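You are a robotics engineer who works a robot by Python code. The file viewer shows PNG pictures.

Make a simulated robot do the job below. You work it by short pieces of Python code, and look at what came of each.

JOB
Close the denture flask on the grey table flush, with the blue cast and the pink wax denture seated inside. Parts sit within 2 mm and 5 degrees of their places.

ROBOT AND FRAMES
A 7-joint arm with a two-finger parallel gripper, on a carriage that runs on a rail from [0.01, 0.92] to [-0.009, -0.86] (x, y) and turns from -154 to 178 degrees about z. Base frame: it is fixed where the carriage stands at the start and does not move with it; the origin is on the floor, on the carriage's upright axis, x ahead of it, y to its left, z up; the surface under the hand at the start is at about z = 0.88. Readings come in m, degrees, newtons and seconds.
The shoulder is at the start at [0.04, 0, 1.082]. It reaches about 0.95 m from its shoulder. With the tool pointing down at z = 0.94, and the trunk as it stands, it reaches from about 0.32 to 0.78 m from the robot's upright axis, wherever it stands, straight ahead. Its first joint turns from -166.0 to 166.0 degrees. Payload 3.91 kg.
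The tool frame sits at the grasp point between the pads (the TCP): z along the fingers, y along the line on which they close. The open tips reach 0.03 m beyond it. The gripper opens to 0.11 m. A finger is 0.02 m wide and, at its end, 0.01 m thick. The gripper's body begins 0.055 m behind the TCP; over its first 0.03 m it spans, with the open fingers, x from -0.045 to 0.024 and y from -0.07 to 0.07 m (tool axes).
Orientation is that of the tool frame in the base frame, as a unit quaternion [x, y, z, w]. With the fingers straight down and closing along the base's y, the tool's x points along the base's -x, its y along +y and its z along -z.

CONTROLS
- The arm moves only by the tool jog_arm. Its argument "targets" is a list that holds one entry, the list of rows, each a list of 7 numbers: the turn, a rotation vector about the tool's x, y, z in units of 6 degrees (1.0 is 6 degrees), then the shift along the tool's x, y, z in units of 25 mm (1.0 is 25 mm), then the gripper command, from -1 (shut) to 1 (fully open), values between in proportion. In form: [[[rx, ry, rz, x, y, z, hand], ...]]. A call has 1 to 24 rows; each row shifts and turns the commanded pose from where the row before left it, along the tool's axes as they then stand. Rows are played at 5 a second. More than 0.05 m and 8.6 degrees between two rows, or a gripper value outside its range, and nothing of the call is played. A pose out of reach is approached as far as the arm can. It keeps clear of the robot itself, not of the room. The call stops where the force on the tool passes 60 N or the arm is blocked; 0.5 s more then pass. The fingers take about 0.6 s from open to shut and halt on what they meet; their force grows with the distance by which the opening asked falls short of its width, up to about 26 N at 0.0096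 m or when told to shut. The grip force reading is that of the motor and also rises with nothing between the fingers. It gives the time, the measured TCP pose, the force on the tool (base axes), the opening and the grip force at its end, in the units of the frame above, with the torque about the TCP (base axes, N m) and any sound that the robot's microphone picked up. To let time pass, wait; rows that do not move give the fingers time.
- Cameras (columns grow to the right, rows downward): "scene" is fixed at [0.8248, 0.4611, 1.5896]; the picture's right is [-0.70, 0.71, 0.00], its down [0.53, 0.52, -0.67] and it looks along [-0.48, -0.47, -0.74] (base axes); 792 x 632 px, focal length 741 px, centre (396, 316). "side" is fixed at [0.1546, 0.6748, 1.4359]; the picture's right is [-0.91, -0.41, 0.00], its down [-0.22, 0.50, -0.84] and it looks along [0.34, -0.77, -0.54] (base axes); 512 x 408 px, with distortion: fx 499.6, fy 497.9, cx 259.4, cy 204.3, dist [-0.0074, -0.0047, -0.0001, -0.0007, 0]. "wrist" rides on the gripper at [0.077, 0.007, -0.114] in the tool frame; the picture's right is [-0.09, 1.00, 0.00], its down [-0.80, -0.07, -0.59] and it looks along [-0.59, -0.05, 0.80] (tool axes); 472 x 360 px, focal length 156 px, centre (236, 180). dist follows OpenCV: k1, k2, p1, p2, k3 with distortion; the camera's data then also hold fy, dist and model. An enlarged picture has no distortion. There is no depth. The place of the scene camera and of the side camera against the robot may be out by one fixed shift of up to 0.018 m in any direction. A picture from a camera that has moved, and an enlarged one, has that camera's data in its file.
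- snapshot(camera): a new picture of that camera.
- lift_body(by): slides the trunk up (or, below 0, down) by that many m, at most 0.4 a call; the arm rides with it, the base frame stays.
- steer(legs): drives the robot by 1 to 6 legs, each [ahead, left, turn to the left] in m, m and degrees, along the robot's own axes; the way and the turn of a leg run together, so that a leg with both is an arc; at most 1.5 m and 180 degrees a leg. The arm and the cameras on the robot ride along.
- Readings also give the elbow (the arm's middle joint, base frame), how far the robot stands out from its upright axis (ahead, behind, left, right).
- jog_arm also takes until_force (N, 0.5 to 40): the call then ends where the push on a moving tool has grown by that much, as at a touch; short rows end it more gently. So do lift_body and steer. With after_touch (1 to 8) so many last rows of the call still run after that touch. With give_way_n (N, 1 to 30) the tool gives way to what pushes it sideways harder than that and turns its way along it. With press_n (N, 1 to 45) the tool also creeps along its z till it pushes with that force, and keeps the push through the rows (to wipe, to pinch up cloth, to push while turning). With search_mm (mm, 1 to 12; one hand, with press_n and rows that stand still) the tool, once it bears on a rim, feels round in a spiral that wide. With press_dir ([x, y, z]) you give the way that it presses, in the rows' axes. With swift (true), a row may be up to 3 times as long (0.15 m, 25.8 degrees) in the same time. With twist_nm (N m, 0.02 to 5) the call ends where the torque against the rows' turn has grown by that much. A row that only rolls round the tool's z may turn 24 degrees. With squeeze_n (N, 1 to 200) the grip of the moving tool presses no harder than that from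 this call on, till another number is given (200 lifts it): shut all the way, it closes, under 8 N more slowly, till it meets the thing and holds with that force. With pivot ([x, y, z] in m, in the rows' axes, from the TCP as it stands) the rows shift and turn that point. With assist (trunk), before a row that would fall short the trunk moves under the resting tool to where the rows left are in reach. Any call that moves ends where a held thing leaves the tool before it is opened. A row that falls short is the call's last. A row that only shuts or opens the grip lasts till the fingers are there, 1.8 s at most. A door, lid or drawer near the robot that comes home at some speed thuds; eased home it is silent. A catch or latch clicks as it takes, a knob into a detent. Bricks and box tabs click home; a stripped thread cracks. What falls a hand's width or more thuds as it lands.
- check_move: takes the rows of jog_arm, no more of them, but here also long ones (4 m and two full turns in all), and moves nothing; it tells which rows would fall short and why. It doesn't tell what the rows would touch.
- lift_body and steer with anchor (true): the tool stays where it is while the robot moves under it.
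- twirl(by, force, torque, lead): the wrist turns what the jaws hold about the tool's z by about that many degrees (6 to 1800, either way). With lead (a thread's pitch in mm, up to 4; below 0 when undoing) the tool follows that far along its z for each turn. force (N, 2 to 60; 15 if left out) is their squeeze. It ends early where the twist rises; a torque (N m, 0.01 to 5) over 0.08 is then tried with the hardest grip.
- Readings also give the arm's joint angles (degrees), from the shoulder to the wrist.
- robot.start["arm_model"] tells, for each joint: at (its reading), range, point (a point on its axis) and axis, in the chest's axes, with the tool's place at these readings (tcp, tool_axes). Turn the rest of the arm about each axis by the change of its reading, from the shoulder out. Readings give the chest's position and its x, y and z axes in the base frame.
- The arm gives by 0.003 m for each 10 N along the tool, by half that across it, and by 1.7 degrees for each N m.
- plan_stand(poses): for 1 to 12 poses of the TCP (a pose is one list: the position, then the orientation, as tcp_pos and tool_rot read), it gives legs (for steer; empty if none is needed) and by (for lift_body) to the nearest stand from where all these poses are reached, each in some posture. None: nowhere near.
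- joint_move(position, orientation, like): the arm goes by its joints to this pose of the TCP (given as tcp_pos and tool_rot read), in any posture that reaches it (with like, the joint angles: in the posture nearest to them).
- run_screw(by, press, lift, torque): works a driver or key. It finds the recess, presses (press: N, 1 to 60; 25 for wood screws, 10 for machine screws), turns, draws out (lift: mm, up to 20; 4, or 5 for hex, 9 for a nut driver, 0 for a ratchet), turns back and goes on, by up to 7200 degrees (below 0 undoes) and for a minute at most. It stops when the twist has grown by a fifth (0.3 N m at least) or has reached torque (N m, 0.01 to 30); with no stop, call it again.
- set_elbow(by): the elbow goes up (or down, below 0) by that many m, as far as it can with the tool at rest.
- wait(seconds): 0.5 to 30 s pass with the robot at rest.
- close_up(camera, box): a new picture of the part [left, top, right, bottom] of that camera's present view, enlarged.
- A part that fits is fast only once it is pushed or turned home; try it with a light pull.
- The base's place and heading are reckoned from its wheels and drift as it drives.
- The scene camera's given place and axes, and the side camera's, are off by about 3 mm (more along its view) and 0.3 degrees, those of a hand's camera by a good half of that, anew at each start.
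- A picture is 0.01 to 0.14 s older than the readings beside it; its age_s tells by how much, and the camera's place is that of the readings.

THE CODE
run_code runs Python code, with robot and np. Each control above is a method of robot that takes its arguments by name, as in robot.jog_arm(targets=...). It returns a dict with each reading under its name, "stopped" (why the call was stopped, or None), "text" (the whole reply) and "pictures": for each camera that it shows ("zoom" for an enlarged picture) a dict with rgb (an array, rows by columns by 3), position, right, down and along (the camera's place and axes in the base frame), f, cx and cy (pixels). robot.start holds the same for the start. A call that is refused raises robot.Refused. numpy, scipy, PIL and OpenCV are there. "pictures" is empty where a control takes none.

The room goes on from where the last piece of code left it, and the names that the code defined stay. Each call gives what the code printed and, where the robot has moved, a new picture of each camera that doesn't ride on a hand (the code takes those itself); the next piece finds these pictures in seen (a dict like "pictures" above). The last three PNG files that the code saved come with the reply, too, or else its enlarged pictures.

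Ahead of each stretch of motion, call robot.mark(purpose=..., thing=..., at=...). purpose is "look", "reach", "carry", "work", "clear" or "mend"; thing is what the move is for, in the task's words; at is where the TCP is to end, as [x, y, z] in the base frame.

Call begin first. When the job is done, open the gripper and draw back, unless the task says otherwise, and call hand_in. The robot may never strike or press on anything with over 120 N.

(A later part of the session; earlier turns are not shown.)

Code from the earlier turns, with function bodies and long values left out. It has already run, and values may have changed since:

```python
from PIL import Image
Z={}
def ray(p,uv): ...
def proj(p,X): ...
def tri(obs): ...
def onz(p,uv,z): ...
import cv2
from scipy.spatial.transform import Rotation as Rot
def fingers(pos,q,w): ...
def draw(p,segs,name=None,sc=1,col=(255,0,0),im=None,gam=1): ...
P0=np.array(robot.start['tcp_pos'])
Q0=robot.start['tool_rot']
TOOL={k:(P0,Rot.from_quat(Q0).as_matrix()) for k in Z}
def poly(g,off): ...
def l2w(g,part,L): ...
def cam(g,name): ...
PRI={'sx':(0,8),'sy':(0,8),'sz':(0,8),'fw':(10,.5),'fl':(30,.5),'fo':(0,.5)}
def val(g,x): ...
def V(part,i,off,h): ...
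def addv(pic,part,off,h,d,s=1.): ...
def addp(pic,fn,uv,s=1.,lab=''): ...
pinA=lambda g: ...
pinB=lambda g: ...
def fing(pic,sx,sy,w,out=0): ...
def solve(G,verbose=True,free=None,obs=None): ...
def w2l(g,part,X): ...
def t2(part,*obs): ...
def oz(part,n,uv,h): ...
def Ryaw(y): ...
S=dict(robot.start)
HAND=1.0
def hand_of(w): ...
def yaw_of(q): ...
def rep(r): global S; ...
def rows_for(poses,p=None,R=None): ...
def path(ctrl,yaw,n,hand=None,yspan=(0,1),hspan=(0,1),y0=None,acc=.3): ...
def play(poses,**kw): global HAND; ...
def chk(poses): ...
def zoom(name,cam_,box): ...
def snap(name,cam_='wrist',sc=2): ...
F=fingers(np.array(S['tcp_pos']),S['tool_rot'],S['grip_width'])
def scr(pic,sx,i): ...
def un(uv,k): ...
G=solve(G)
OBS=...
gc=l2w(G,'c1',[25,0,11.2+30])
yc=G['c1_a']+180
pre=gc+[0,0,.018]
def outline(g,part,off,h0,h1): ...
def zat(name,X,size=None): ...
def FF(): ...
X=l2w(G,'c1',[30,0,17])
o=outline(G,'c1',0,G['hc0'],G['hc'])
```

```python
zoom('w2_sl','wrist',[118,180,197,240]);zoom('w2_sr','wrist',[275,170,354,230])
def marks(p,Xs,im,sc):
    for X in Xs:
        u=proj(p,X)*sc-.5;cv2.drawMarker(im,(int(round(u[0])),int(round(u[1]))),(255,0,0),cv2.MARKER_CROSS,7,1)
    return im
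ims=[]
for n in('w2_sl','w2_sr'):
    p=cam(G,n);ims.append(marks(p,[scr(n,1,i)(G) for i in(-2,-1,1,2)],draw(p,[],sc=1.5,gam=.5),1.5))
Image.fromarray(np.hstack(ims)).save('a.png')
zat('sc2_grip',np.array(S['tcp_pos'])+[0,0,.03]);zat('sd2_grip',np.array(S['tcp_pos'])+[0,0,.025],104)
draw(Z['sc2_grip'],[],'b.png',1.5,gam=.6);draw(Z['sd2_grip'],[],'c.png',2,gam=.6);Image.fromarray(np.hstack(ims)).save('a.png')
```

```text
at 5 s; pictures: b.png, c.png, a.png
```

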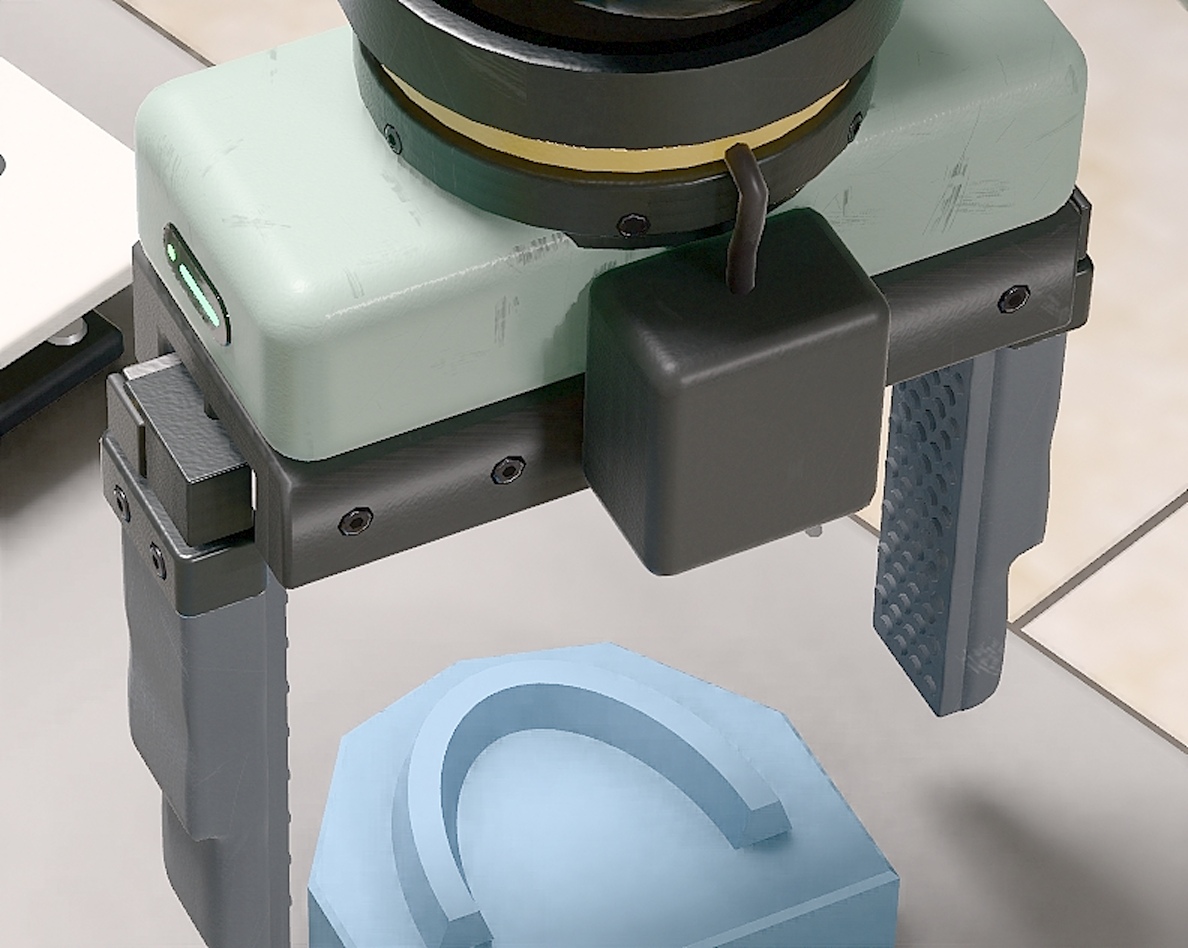

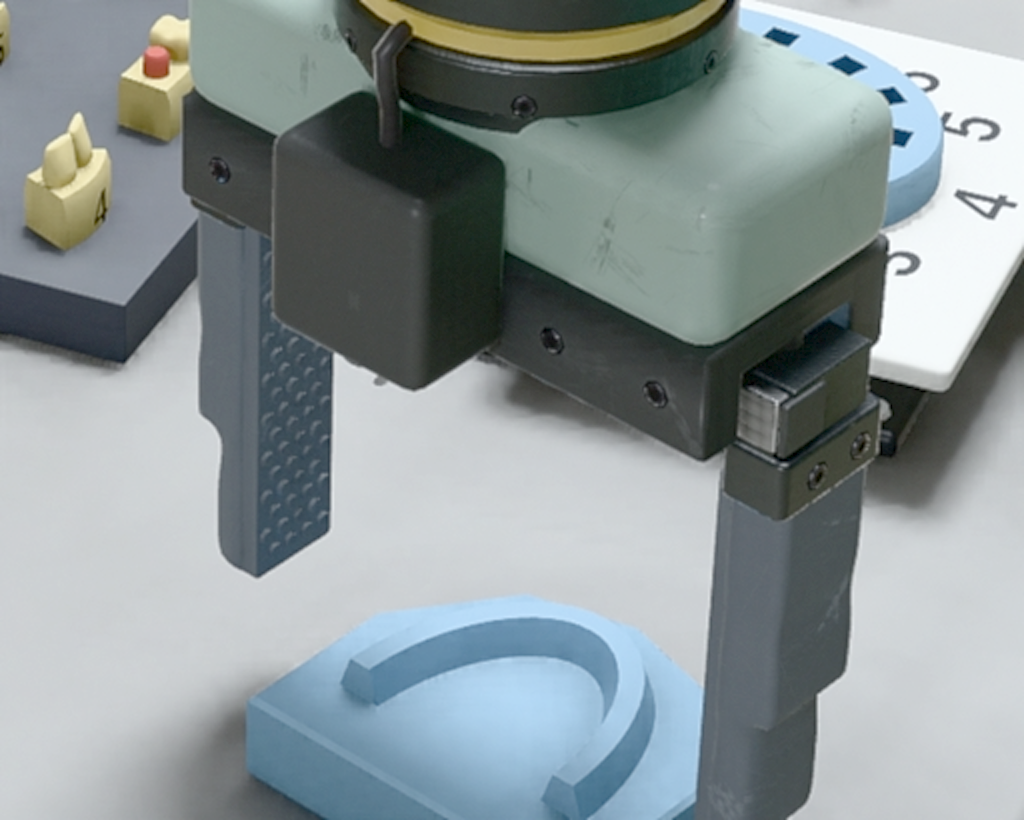

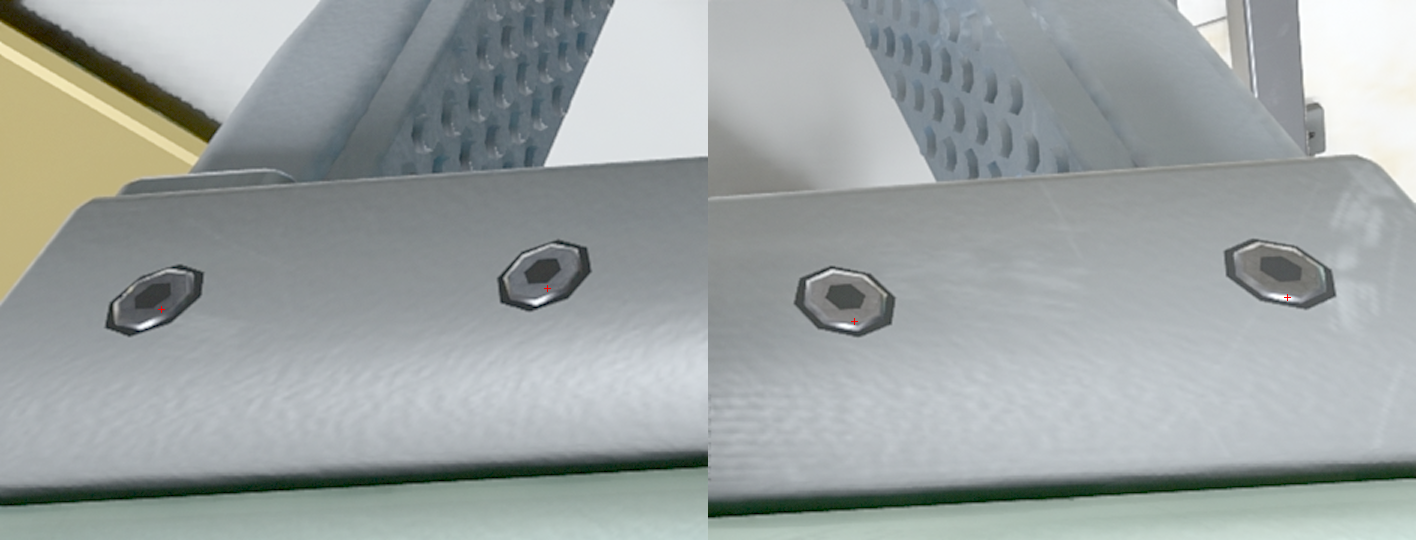

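```python
import re
for n in('w0_cast','w1_cast','w2_cast','w2_sl'):
    p=Z[n];t,R=TOOL[n];print(n,R.T@(p['position']-t)*1000,R.T@p['along'],R.T@p['right'])
def pid(n): return re.match(r'(?:sc|sd|w)(\d*)',n).group(1) or '0'
def dpose(g,n):
    k='p'+pid(n)
    if k+'_tx' not in g: return np.zeros(3),np.eye(3)
    return np.array([g[k+'_t'+a] for a in 'xyz'])/1000,Rot.from_rotvec(np.radians([g[k+'_r'+a] for a in 'xyz'])).as_matrix()
def newpose(i):
    for a in 'xyz':
        G[f'p{i}_t{a}']=0;G[f'p{i}_r{a}']=0;PRI[f'p{i}_t{a}']=(0,.5);PRI[f'p{i}_r{a}']=(0,.15)
def tool(g,n):
    t,R=TOOL[n];dt,dR=dpose(g,n);return t+dt,dR@R
cam0=cam
def cam(g,n):
    p=cam0(g,n)
    if n[0]=='w' and n in TOOL:
        dt,dR=dpose(g,n);t=TOOL[n][0];p['position']=t+dt+dR@(p['position']-t)
        for k in('right','down','along'):p[k]=dR@p[k]
    return p
def T_(g,n,L):
    t,R=tool(g,n);return t+np.asarray(L)@R.T/1000
def fing(pic,sx,sy,w): return lambda g:T_(g,pic,[sx*g['fw'],sy*(w/2+g['fo']),g['fl']])
def scr(pic,sx,i): return lambda g:T_(g,pic,[sx*g['kx'],np.sign(i)*g['ky%d'%abs(i)],g['kz']])
OBS=[o for o in OBS if o[4] not in('f','scr')]
for i in(0,1,2):newpose(i)
def adds(pic,sx,d,k,s=1.):
    for i,uv in d.items(): addp(pic,scr(pic,sx,i),un(uv,k),s,'scr')
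def addf(pic,w,d,k,s=2.):
    for (sx,sy),uv in d.items(): addp(pic,fing(pic,sx,sy,w),un(uv,k),s,'f')
adds('sc1_grip',-1,{-2:(277,380),-1:(444,326),1:(845,194),2:(1001,144)},1.5)
adds('sd1_grip',-1,{1:(509,134),2:(621,192)},2)
adds('sc_grip',-1,{1:(332,206),2:(389,239)},1)
adds('sd_grip',1,{2:(566,341),1:(592,316),-1:(654,262),-2:(678,240)},2)
adds('sc2_grip',-1,{-2:(356,521),-1:(508,470),2:(1015,298)},1.5)
adds('sd2_grip',-1,{-2:(218,170),1:(551,341),2:(655,394)},2)
adds('w2_sl',1,{-2:(153,296),-1:(543,271)},1.5,2);adds('w2_sr',1,{1:(845-708,297),2:(1281-708,269)},1.5,2)
addf('sc1_grip',96.9,{(-1,-1):(266,827),(-1,1):(974,584),(1,1):(912,486)},1.5)
addf('sd1_grip',96.9,{(-1,-1):(222,463),(1,-1):(316,414),(-1,1):(702,741)},2,1.5)
addf('sc2_grip',96.9,{(-1,1):(940,718),(1,1):(873,625)},1.5)
addf('sc2_cast',96.9,{(-1,-1):(217,404)},1)
addf('sd2_cast',96.9,{(-1,-1):(204,256),(1,-1):(293,197),(-1,1):(734,566)},2,1.5)
addf('w0_fl',110,{(1,-1):(500,101),(-1,-1):(548,250)},1.5);addf('w0_fr',110,{(1,1):(123,103),(-1,1):(101,264)},1.5)
addf('w2_cast',96.9,{(1,-1):(85,408),(-1,-1):(126,540),(1,1):(873,343),(-1,1):(858,489)},2,1.5)
addf('sc_grip',110,{(1,-1):(309,392),(-1,-1):(247,421)},1,3);addf('sd_grip',110,{(-1,-1):(262,300),(1,-1):(300,306)},1)
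addv('w2_cast','c1',0,'hc',{i:un(uv,2) for i,uv in {0:(245,573),1:(192,362),2:(279,176),3:(444,108),4:(620,145),5:(745,315),6:(738,538)}.items()})
addv('w2_cast','c1',0,'hc0',{i:un(uv,2) for i,uv in {2:(294,144),3:(446,80),4:(610,113)}.items()})
PRI['fl']=(29.7,.5)
G=solve(G)
```

```text
w0_cast [  77.     6.6 -114.1] [-0.5935 -0.053   0.8031] [-0.0876  0.9961  0.0009]
w1_cast [  76.8547    6.2277 -114.8582] [-0.5899 -0.0519  0.8058] [-0.0886  0.9961 -0.0009]
w2_cast [  78.2919    6.4679 -113.693 ] [-0.5922 -0.0549  0.804 ] [-0.087   0.9962  0.0039]
w2_sl [  78.2919    6.4679 -113.693 ] [-0.5922 -0.0549  0.804 ] [-0.087   0.9962  0.0039]
rms 0.8062836717294359
W=36.96±0.08; L1=34.01±0.10; L2=56.99±0.14; W2=21.04±0.06; L3=63.06±0.16; zt=879.19±0.71; sx=-1.52±1.92; sy=-11.25±2.16; sz=-1.30±2.21; base_x=400.66±0.49; base_y=195.92±0.58; base_a=-104.54±0.09; cast_x=458.74±0.40; cast_y=46.79±0.39; cast_a=-110.51±0.13; ring_x=567.47±0.63; ring_y=246.47±0.69; ring_a=183.45±0.10; lid_x=557.12±0.48; lid_y=16.67±0.45; lid_a=18.07±0.12; oo=12.99±0.06; oi=8.00±0.08; op=1.89±0.10; hb=21.73±0.23; hb0=1.60±0.27; hc=16.78±0.29; hc0=1.18±0.30; hr=35.52±0.19; hl=9.75±0.39; ol=12.09±0.09; pu=18.11±0.19; pv=56.23±0.17; hp=43.58±0.32; fw=9.79±0.12; fl=29.80±0.49; fo=0.82±0.15; sc_tx=-0.97±1.78; sc_rx=0.05±0.07; sc_ty=-1.19±1.58; sc_ry=0.19±0.07; sc_tz=1.72±2.36; sc_rz=-0.44±0.07; sd_tx=-0.41±1.67; sd_rx=-0.12±0.07; sd_ty=0.89±1.65; sd_ry=-0.07±0.08; sd_tz=-1.51±2.37; sd_rz=-0.00±0.06; wr_tx=-0.18±0.14; wr_rx=0.23±0.09; wr_ty=2.87±0.38; wr_ry=-0.08±0.06; wr_tz=2.45±0.55; wr_rz=0.08±0.07; c1_x=385.81±0.39; c1_y=55.98±0.39; c1_a=-109.30±0.12; kx=23.57±0.16; ky1=25.29±0.10; ky2=45.94±0.12; kz=-63.90±0.56; p0_tx=-0.38±0.41; p0_rx=-0.02±0.07; p0_ty=-0.19±0.45; p0_ry=0.01±0.08; p0_tz=-0.41±0.44; p0_rz=0.05±0.09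; p1_tx=0.75±0.37; p1_rx=0.03±0.10; p1_ty=0.12±0.34; p1_ry=-0.05±0.07; p1_tz=0.10±0.34; p1_rz=0.10±0.10; p2_tx=-0.25±0.37; p2_rx=0.26±0.12; p2_ty=0.10±0.35; p2_ry=-0.09±0.08; p2_tz=0.29±0.36; p2_rz=-0.02±0.10
w0_base base0,oo,hb [-2.0644  1.0967]
w0_ring ring1,oo,0 [ 1.3244 -1.9098]
w0_cast cast3,0,hc0 [-0.3938 -2.3694]
sc_lid lid1,ol,hl [-0.9642 -2.0729]
sd_lid lid1,ol,hl [-2.5595 -0.0699]
sd2_cast f [-0.9405 -2.1413]
w0_fl f [-1.8042 -2.9296]
w0_fl f [-1.4845 -2.8207]
at 5 s; pictures: none, as the robot has not moved
```

```python
def Bof(p):
    B=np.c_[p['right'],p['down'],p['along']];u,_,v=np.linalg.svd(B);return u@v
R0=Rot.from_quat(Q0).as_matrix();MB=R0.T@Bof(Z['w0_cast']);Mt=R0.T@(Z['w0_cast']['position']-P0)
def tool_from_cam(p):
    R=Bof(p)@MB.T;return p['position']-R@Mt,R
TOOLr=dict(TOOL)
for i,n in(('1','w1_cast'),('2','w2_cast')):
    t,R=tool_from_cam(Z[n]);print(t*1000,TOOLr[n][0]*1000,np.degrees(R[:2,2]),yaw_of(Rot.from_matrix(R).as_quat()))
    for k in TOOL:
        if pid(k)==i:TOOL[k]=(t,R)
G2=solve(G)
```

```text
[450.2611  22.2865 965.8045] [450.2  22.7 965.4] [-0.0534  0.1927] 69.48420012331208
[376.8902  32.1622 937.7921] [377.   33.7 938.3] [ 0.1354 -0.561 ] 70.50516740292032
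rms 0.7128950952314438
W=36.89±0.09; L1=33.95±0.10; L2=56.89±0.15; W2=21.00±0.06; L3=62.94±0.16; zt=879.47±0.72; sx=-1.72±1.91; sy=-11.90±2.16; sz=-1.26±2.21; base_x=400.57±0.47; base_y=194.84±0.60; base_a=-104.52±0.09; cast_x=458.57±0.38; cast_y=45.90±0.40; cast_a=-110.52±0.13; ring_x=567.13±0.61; ring_y=245.44±0.71; ring_a=183.47±0.10; lid_x=556.83±0.47; lid_y=15.82±0.45; lid_a=18.09±0.12; oo=12.99±0.06; oi=8.00±0.08; op=1.90±0.10; hb=21.65±0.23; hb0=1.52±0.27; hc=16.71±0.29; hc0=1.14±0.30; hr=35.49±0.19; hl=9.65±0.39; ol=12.10±0.09; pu=18.03±0.19; pv=56.13±0.17; hp=43.51±0.32; fw=9.79±0.11; fl=29.78±0.49; fo=0.81±0.15; sc_tx=-0.45±1.74; sc_rx=0.05±0.07; sc_ty=-1.28±1.58; sc_ry=0.14±0.07; sc_tz=2.80±2.40; sc_rz=-0.43±0.06; sd_tx=-0.78±1.70; sd_rx=-0.13±0.07; sd_ty=0.55±1.63; sd_ry=-0.05±0.08; sd_tz=-0.42±2.36; sd_rz=-0.03±0.06; wr_tx=-0.58±0.14; wr_rx=0.08±0.08; wr_ty=1.63±0.36; wr_ry=-0.07±0.06; wr_tz=2.09±0.55; wr_rz=0.11±0.06; c1_x=385.76±0.37; c1_y=55.07±0.40; c1_a=-109.32±0.12; kx=23.44±0.15; ky1=25.23±0.09; ky2=45.87±0.12; kz=-64.14±0.55; p0_tx=-0.30±0.40; p0_rx=-0.04±0.07; p0_ty=-0.38±0.48; p0_ry=-0.01±0.08; p0_tz=-0.54±0.47; p0_rz=0.04±0.09; p1_tx=0.52±0.35; p1_rx=0.12±0.10; p1_ty=0.04±0.35; p1_ry=-0.09±0.07; p1_tz=-0.03±0.36; p1_rz=0.05±0.09; p2_tx=-0.17±0.35; p2_rx=0.08±0.11; p2_ty=0.37±0.36; p2_ry=-0.00±0.08; p2_tz=0.59±0.39; p2_rz=0.01±0.10
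w0_base base0,oo,hb [-2.0804  1.1385]
w0_ring ring1,oo,0 [ 1.3318 -2.219 ]
w0_cast cast3,0,hc0 [-0.3728 -2.2444]
sc_lid lid1,ol,hl [-1.0158 -2.0427]
sd_lid lid1,ol,hl [-2.4792 -0.1384]
w2_cast f [-0.272  -2.5416]
at 5 s; pictures: none, as the robot has not moved
```

```python
G=G2
def settle():
    global S
    p=robot.snapshot(camera='wrist')['pictures']['wrist'];t,R=tool_from_cam(p)
    S=dict(S);S['raw']=(S['tcp_pos'],S['tool_rot']);S['tcp_pos']=t;S['tool_rot']=Rot.from_matrix(R).as_quat()
    print('   cam-derived',t*1000,'yaw %.2f'%yaw_of(S['tool_rot']),'tilt',np.round(np.degrees(R[:2,2]),2))
def play(poses,**kw):
    global HAND
    rows=rows_for(poses);r=robot.jog_arm(targets=[rows],**kw);HAND=rows[-1][6];rep(r)
    extra=[l for l in r['text'].split('\n') if l.split(':')[0] not in ('t','tcp_pos','tool_rot','ft_force','torque','grip_width','grip_force','elbow','trunk travel left (down, up)','robot x, y, heading','stands out','chest position','chest axes')]
    print('  ',extra);settle();return r
settle()
gc=l2w(G,'c1',[25,0,11.0+29.8]);yc=G['c1_a']+180;print(gc,yc)
ps=path([gc],yc,4,hand_of(.086));ps.append((ps[-1][0],ps[-1][1],-1.))
r=play(ps)
X=l2w(G,'c1',[30,0,17])
zat('w3_cast',X,120);zat('sc3_cast',X);zat('sd3_cast',X)
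o=outline(G,'c1',0,G['hc0'],G['hc'])
draw(cam(G,'w3_cast'),o+FF(),'a.png',2);draw(cam(G,'sc3_cast'),o+FF(),'b.png',1.5);draw(cam(G,'sd3_cast'),o+FF(),'c.png',2)
```

```text
cam-derived [376.8902  32.1622 937.7921] yaw 70.51 tilt [ 0.14 -0.56]
[0.3775 0.0315 0.9203] 70.68452387682714
t 6.5 pos [376.9  32.2 921.4] yaw 71.04 tilt [-0.55  0.17] F [0.6, 0.6, 0.3] T [0.03, 0.0, -0.04] w 0.0734 gf 26.1 stop None
   ['joint angles: [8.5, 17.8, 15.1, 136.8, -9.8, 26.7, -56.2]', "joints allow a turn about the tool's z of: [300.0, -170.0]"]
   cam-derived [377.3658  32.0606 920.748 ] yaw 70.83 tilt [-0.58  0.05]
at 7 s; pictures: scene, side, a.png, b.png, c.png
```

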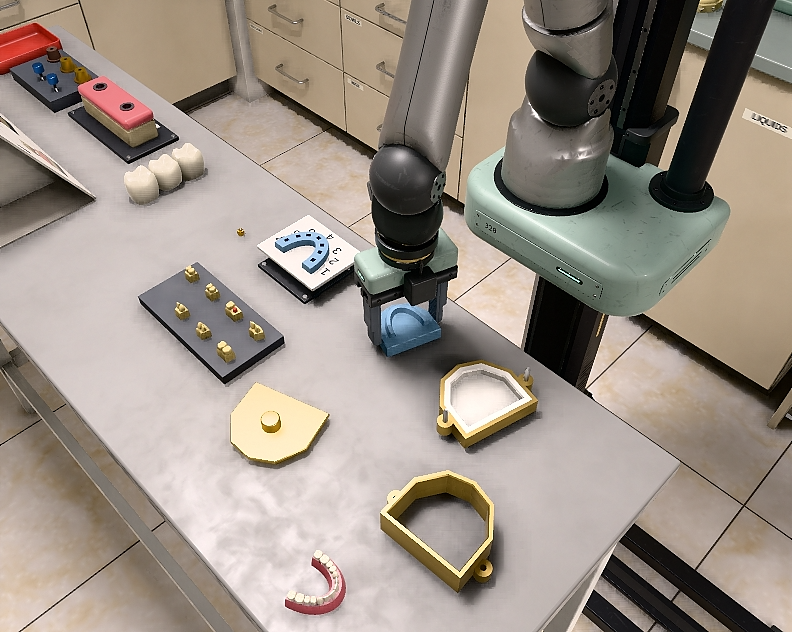

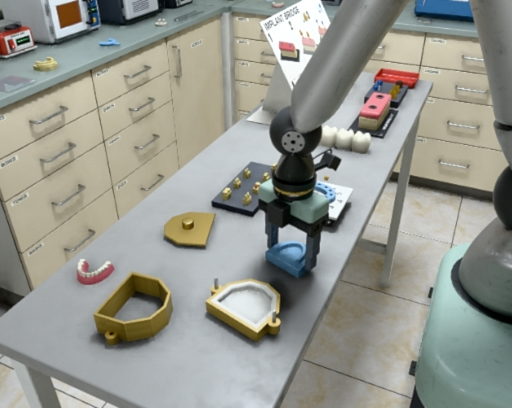

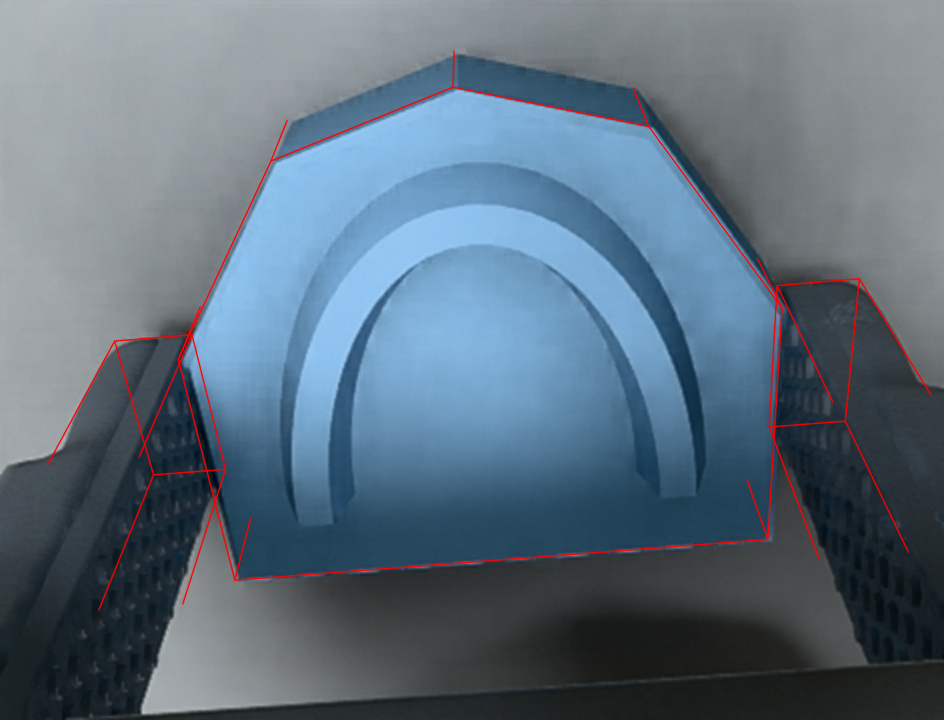

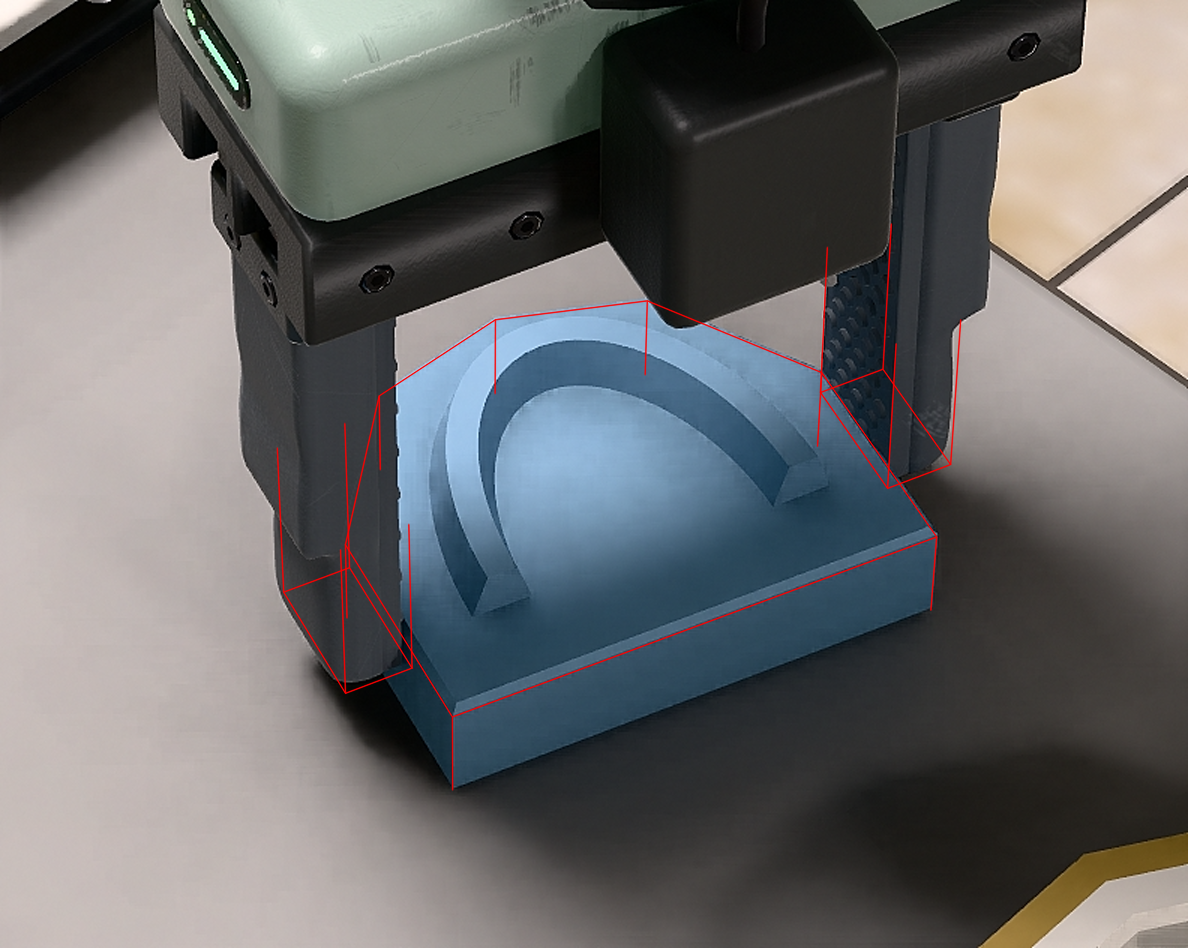

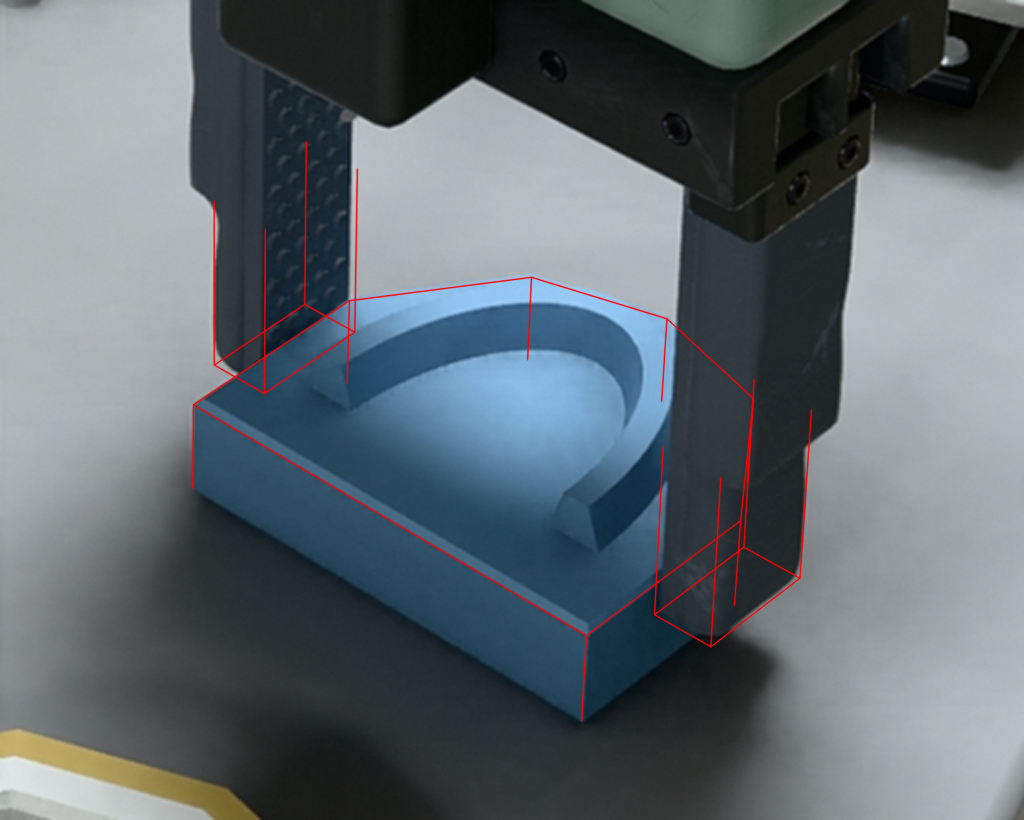

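```python
def RS(): return Rot.from_quat(S['tool_rot'])
def pathR(ctrl,R1,n,turn=None,**kw):
    # like path, but ends at the full orientation R1
    y0=yaw_of(S['tool_rot']);y1=yaw_of(R1.as_quat());d=(y1-y0+180)%360-180
    if turn is not None: d+=360*round((turn-d)/360)
    ps=path(ctrl,y0+d,n,**kw);a=(Ryaw(y0).inv()*RS()).as_rotvec();b=(Ryaw(y1).inv()*R1).as_rotvec()
    return [(q,R*Rot.from_rotvec(a+(b-a)*(i+1)/n),h) for i,(q,R,h) in enumerate(ps)]
def part_pose(g,part,h=0): return l2w(g,part,[0,0,h]),Rot.from_euler('z',g[part+'_a'],degrees=True)
def tool_for(cur,tgt):
    D=tgt[1]*cur[1].inv();return tgt[0]+D.apply(np.array(S['tcp_pos'])-cur[0]),D*RS()
p1,R1=tool_for(part_pose(G,'c1'),part_pose(G,'base',G['hb']+6))
p0=np.array(S['tcp_pos'])
robot.mark(purpose='carry',thing='blue cast',at=(p1-[0,0,.016]).tolist())
ps=pathR([p0+[0,0,.06],[p1[0],p1[1],p0[2]+.065],p1],R1,12)
r=play(ps);print(p1,yaw_of(R1.as_quat()))
X=l2w(G,'base',[28,0,30])
zat('w4_cast',X,160);zat('sc4_cast',X);zat('sd4_cast',X,94)
o=outline(G,'base',0,G['hb']+6+G['hc0'],G['hb']+6+G['hc'])+outline(G,'base',G['oo'],G['hb0'],G['hb'])
draw(cam(G,'w4_cast'),o,'a.png',2);draw(cam(G,'sc4_cast'),o,'b.png',1.5);draw(cam(G,'sd4_cast'),o,'c.png',2)
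```

```text
t 9.3 pos [393.7 171.6 949.4] yaw 75.53 tilt [-0.3  0.2] F [-0.4, 1.1, -1.2] T [-0.01, 0.0, -0.01] w 0.0734 gf 26.1 stop None
   ['joint angles: [-6.7, 20.1, 21.5, 126.7, -12.0, 35.3, -38.6]', "joints allow a turn about the tool's z of: [280.0, -180.0]"]
   cam-derived [392.1188 170.9733 948.0613] yaw 75.56 tilt [-0.54  0.08]
[0.3941 0.1712 0.9484] 75.62245116092909
at 9 s; pictures: scene, side, a.png, b.png, c.png
```

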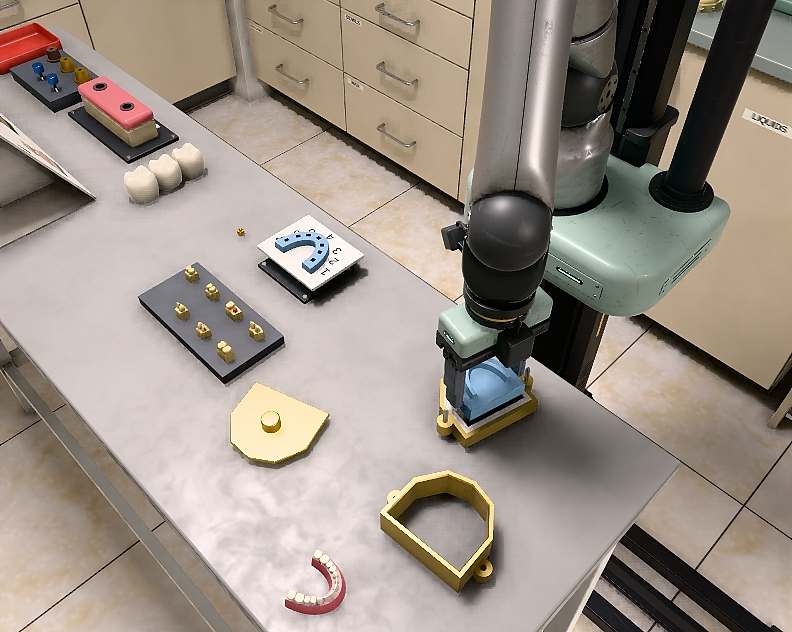

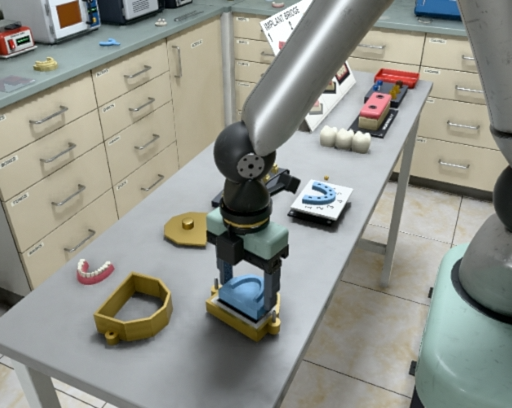

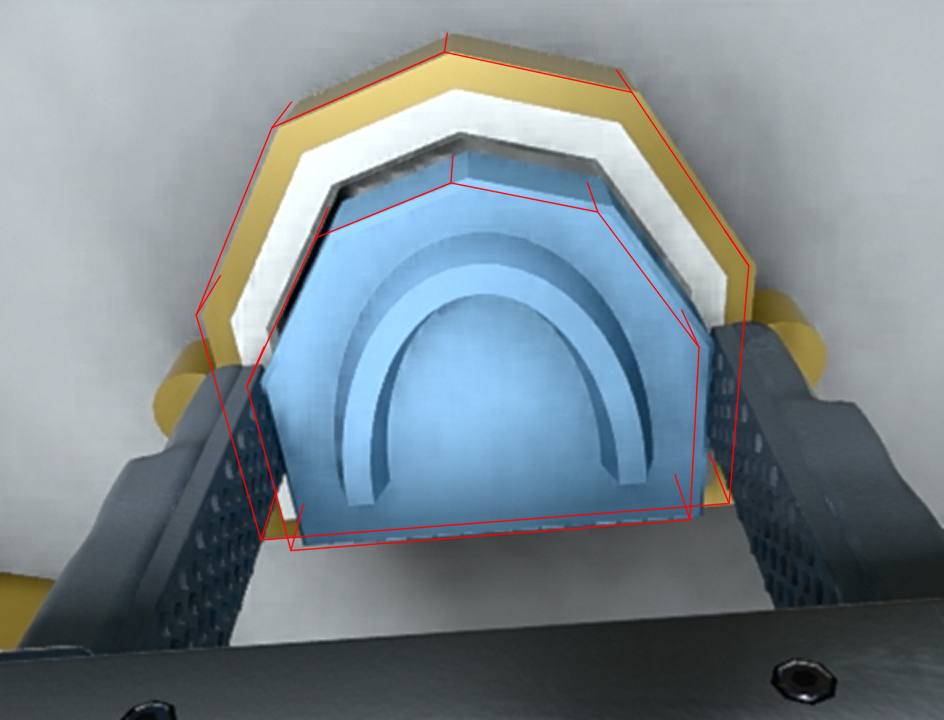

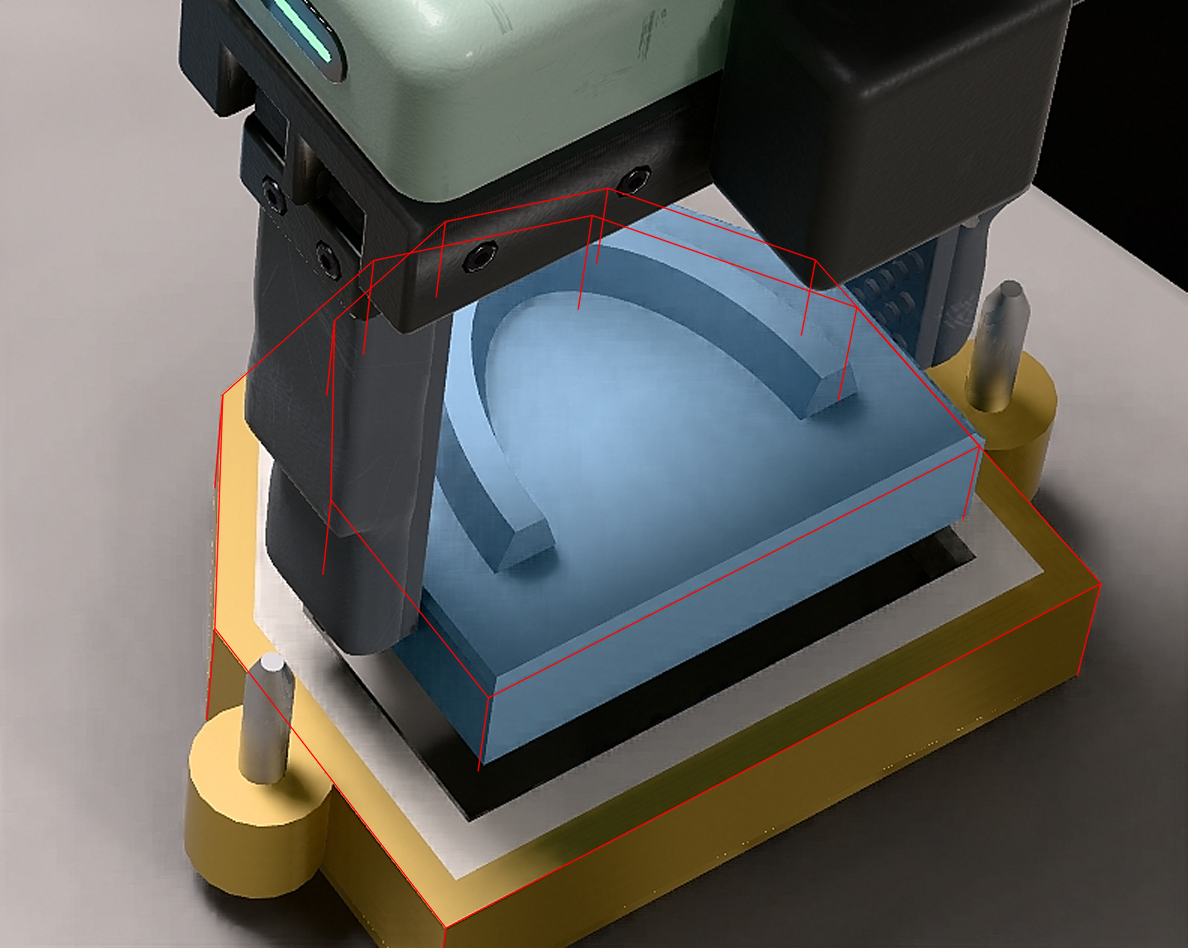

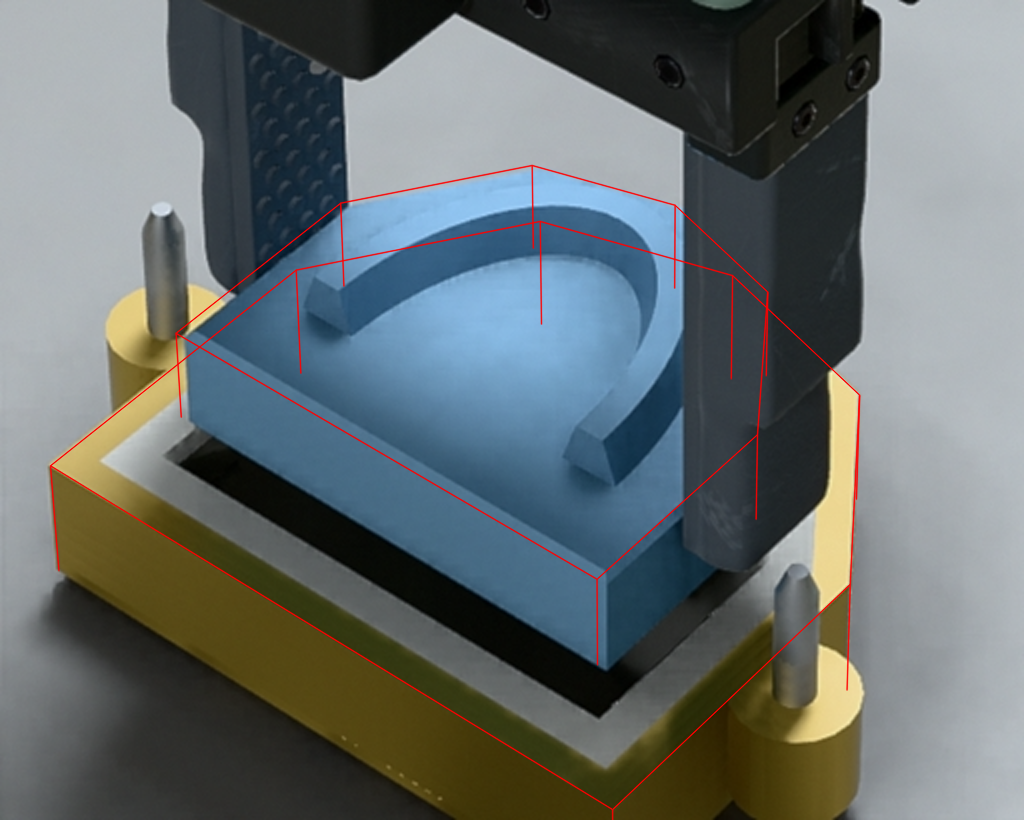

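```python
def Rp(g,part):
    a=np.radians(g[part+'_a']);c,s=np.cos(a),np.sin(a);R=np.array([[c,-s,0],[s,c,0],[0,0,1]])
    if part+'_ru' in g: R=R@Rot.from_rotvec(np.radians([g[part+'_ru'],g[part+'_rv'],0])).as_matrix()
    return R
def Op(g,part): return np.array([g[part+'_x'],g[part+'_y'],g['zt']+g.get(part+'_z',0)])
def l2w(g,part,L): return (Op(g,part)+np.asarray(L,float)@Rp(g,part).T)/1000
def w2l(g,part,X): return (np.asarray(X)*1000-Op(g,part))@Rp(g,part)
def part_pose(g,part,h=0): return l2w(g,part,[0,0,h]),Rot.from_matrix(Rp(g,part))
def newpart(n,like,z):
    for k in('x','y','a'):G[n+'_'+k]=G[like+'_'+k]
    G[n+'_z']=z;G[n+'_ru']=0;G[n+'_rv']=0;PRI[n+'_ru']=(0,3);PRI[n+'_rv']=(0,3)
def addk(pic,part,off,h,d,k,s=1.): addv(pic,part,off,h,{i:un(uv,k) for i,uv in d.items()},s)
newpart('c4','base',27.6);newpose(4)
addk('sc4_cast','c4',0,'hc',{0:(495,689),6:(985,440)},1.5);addk('sc4_cast','c4',0,'hc0',{0:(485,763),6:(969,512)},1.5)
addk('sd4_cast','c4',0,'hc',{0:(186,336),6:(608,582)},2);addk('sd4_cast','c4',0,'hc0',{0:(190,421),6:(608,671)},2)
addk('w4_cast','c4',0,'hc',{0:(302,546),1:(261,382),2:(332,233),3:(467,181),4:(613,211),5:(712,346),6:(703,517)},2)
addk('w4_cast','c4',0,'hc0',{2:(342,203),3:(468,151),4:(602,180)},2)
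addk('w4_cast','base','oo','hb',{1:(199,316),2:(276,128),3:(449,53),4:(638,92),5:(755,266)},2)
addk('w4_cast','base','oi','hb',{1:(230,321),2:(301,155),3:(455,89),4:(621,123),5:(726,276)},2)
adds('sc4_cast',-1,{-2:(482,256),-1:(635,180)},1.5);adds('sd4_cast',-1,{2:(668,71)},2)
G=solve(G)
print(w2l(G,'base',l2w(G,'c4',[25,0,0])),G['c4_a']-G['base_a'])
```

```text
rms 0.6899102590123201
W=36.92±0.07; L1=33.96±0.09; L2=56.90±0.12; W2=21.02±0.06; L3=62.94±0.14; zt=879.34±0.65; sx=-2.07±1.80; sy=-11.40±2.05; sz=-1.06±2.13; base_x=400.24±0.37; base_y=195.12±0.42; base_a=-104.48±0.08; cast_x=458.38±0.32; cast_y=46.08±0.32; cast_a=-110.49±0.13; ring_x=566.94±0.49; ring_y=245.88±0.53; ring_a=183.49±0.09; lid_x=556.79±0.40; lid_y=16.05±0.40; lid_a=18.12±0.11; oo=13.03±0.05; oi=8.05±0.07; op=1.92±0.10; hb=21.70±0.22; hb0=1.54±0.26; hc=16.76±0.27; hc0=1.16±0.28; hr=35.50±0.19; hl=9.67±0.37; ol=12.13±0.09; pu=18.02±0.18; pv=56.19±0.16; hp=43.57±0.32; fw=9.79±0.11; fl=29.78±0.49; fo=0.85±0.13; sc_tx=-0.58±1.73; sc_rx=0.07±0.06; sc_ty=-0.97±1.53; sc_ry=0.12±0.06; sc_tz=2.22±2.30; sc_rz=-0.45±0.06; sd_tx=-0.44±1.65; sd_rx=-0.13±0.06; sd_ty=0.48±1.60; sd_ry=-0.07±0.07; sd_tz=-0.78±2.29; sd_rz=-0.06±0.05; wr_tx=-0.59±0.14; wr_rx=0.08±0.08; wr_ty=1.64±0.35; wr_ry=-0.07±0.06; wr_tz=2.00±0.51; wr_rz=0.09±0.06; c1_x=385.50±0.32; c1_y=55.21±0.32; c1_a=-109.28±0.11; kx=23.47±0.14; ky1=25.24±0.09; ky2=45.89±0.10; kz=-64.21±0.54; p0_tx=-0.36±0.39; p0_rx=-0.04±0.07; p0_ty=-0.41±0.48; p0_ry=0.01±0.08; p0_tz=-0.39±0.42; p0_rz=0.06±0.08; p1_tx=0.34±0.30; p1_rx=0.13±0.09; p1_ty=0.20±0.29; p1_ry=-0.08±0.06; p1_tz=-0.08±0.30; p1_rz=0.06±0.09; p2_tx=-0.41±0.30; p2_rx=0.09±0.10; p2_ty=0.51±0.29; p2_ry=0.01±0.08; p2_tz=0.54±0.32; p2_rz=0.03±0.10; c4_x=398.74±0.38; c4_y=195.00±0.44; c4_a=-104.60±0.13; c4_z=27.50±0.23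; c4_ru=-0.07±0.19; c4_rv=-0.11±0.40; p4_tx=0.44±0.35; p4_rx=0.06±0.11; p4_ty=-0.24±0.38; p4_ry=-0.09±0.09; p4_tz=-0.02±0.34; p4_rz=0.01±0.10
w0_base base0,oo,hb [-2.0359  1.1436]
w0_ring ring1,oo,0 [ 1.2787 -2.1941]
w0_cast cast3,0,hc0 [-0.3268 -2.2253]
sc_lid lid1,ol,hl [-0.9718 -2.0104]
sd_lid lid1,ol,hl [-2.4983 -0.1287]
w2_cast f [-0.231  -2.5076]
[25.4908 -1.4767 27.5485] -0.1148349404184188
at 9 s; pictures: none, as the robot has not moved
```

```python
G['c4_ru']=0;G['c4_rv']=0
pa,Ra=tool_for(part_pose(G,'c4'),part_pose(G,'base',G['hb']+2))
ps=[(pa-[0,0,d/1000],Ra,-1.) for d in (0,3.5,7,9.5,11,12,13,14,15)]
robot.mark(purpose='carry',thing='blue cast',at=(pa-[0,0,.012]).tolist())
r=play(ps,until_force=5);print(pa)
X=l2w(G,'base',[28,0,25])
zat('w5_cast',X,160);zat('sc5_cast',X);zat('sd5_cast',X,94)
o=outline(G,'base',0,G['hb'],G['hb']-10+G['hc'])+outline(G,'base',G['oo'],G['hb0'],G['hb'])
draw(cam(G,'w5_cast'),o,'a.png',2);draw(cam(G,'sc5_cast'),o,'b.png',1.5);draw(cam(G,'sd5_cast'),o,'c.png',2)
```

```text
t 11.7 pos [395.2 172.  933.2] yaw 75.53 tilt [-0.39  0.13] F [0.0, 0.4, -0.8] T [-0.04, 0.05, 0.0] w 0.0734 gf 25.2 stop stopped in row 9: the force on the tool changed by as much as was asked; the commanded pose now lies on the row's line, as far along as the tool got
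   ['joint angles: [-7.5, 22.2, 20.5, 126.8, -13.4, 33.3, -37.5]', "joints allow a turn about the tool's z of: [280.0, -180.0]", "stopped in row 9: the force on the tool changed by as much as was asked; the commanded pose now lies on the row's line, as far along as the tool got"]
   cam-derived [394.4875 170.4689 931.9948] yaw 75.47 tilt [-0.51  0.09]
[0.3937 0.1711 0.9443]
at 12 s; pictures: scene, side, a.png, b.png, c.png
```

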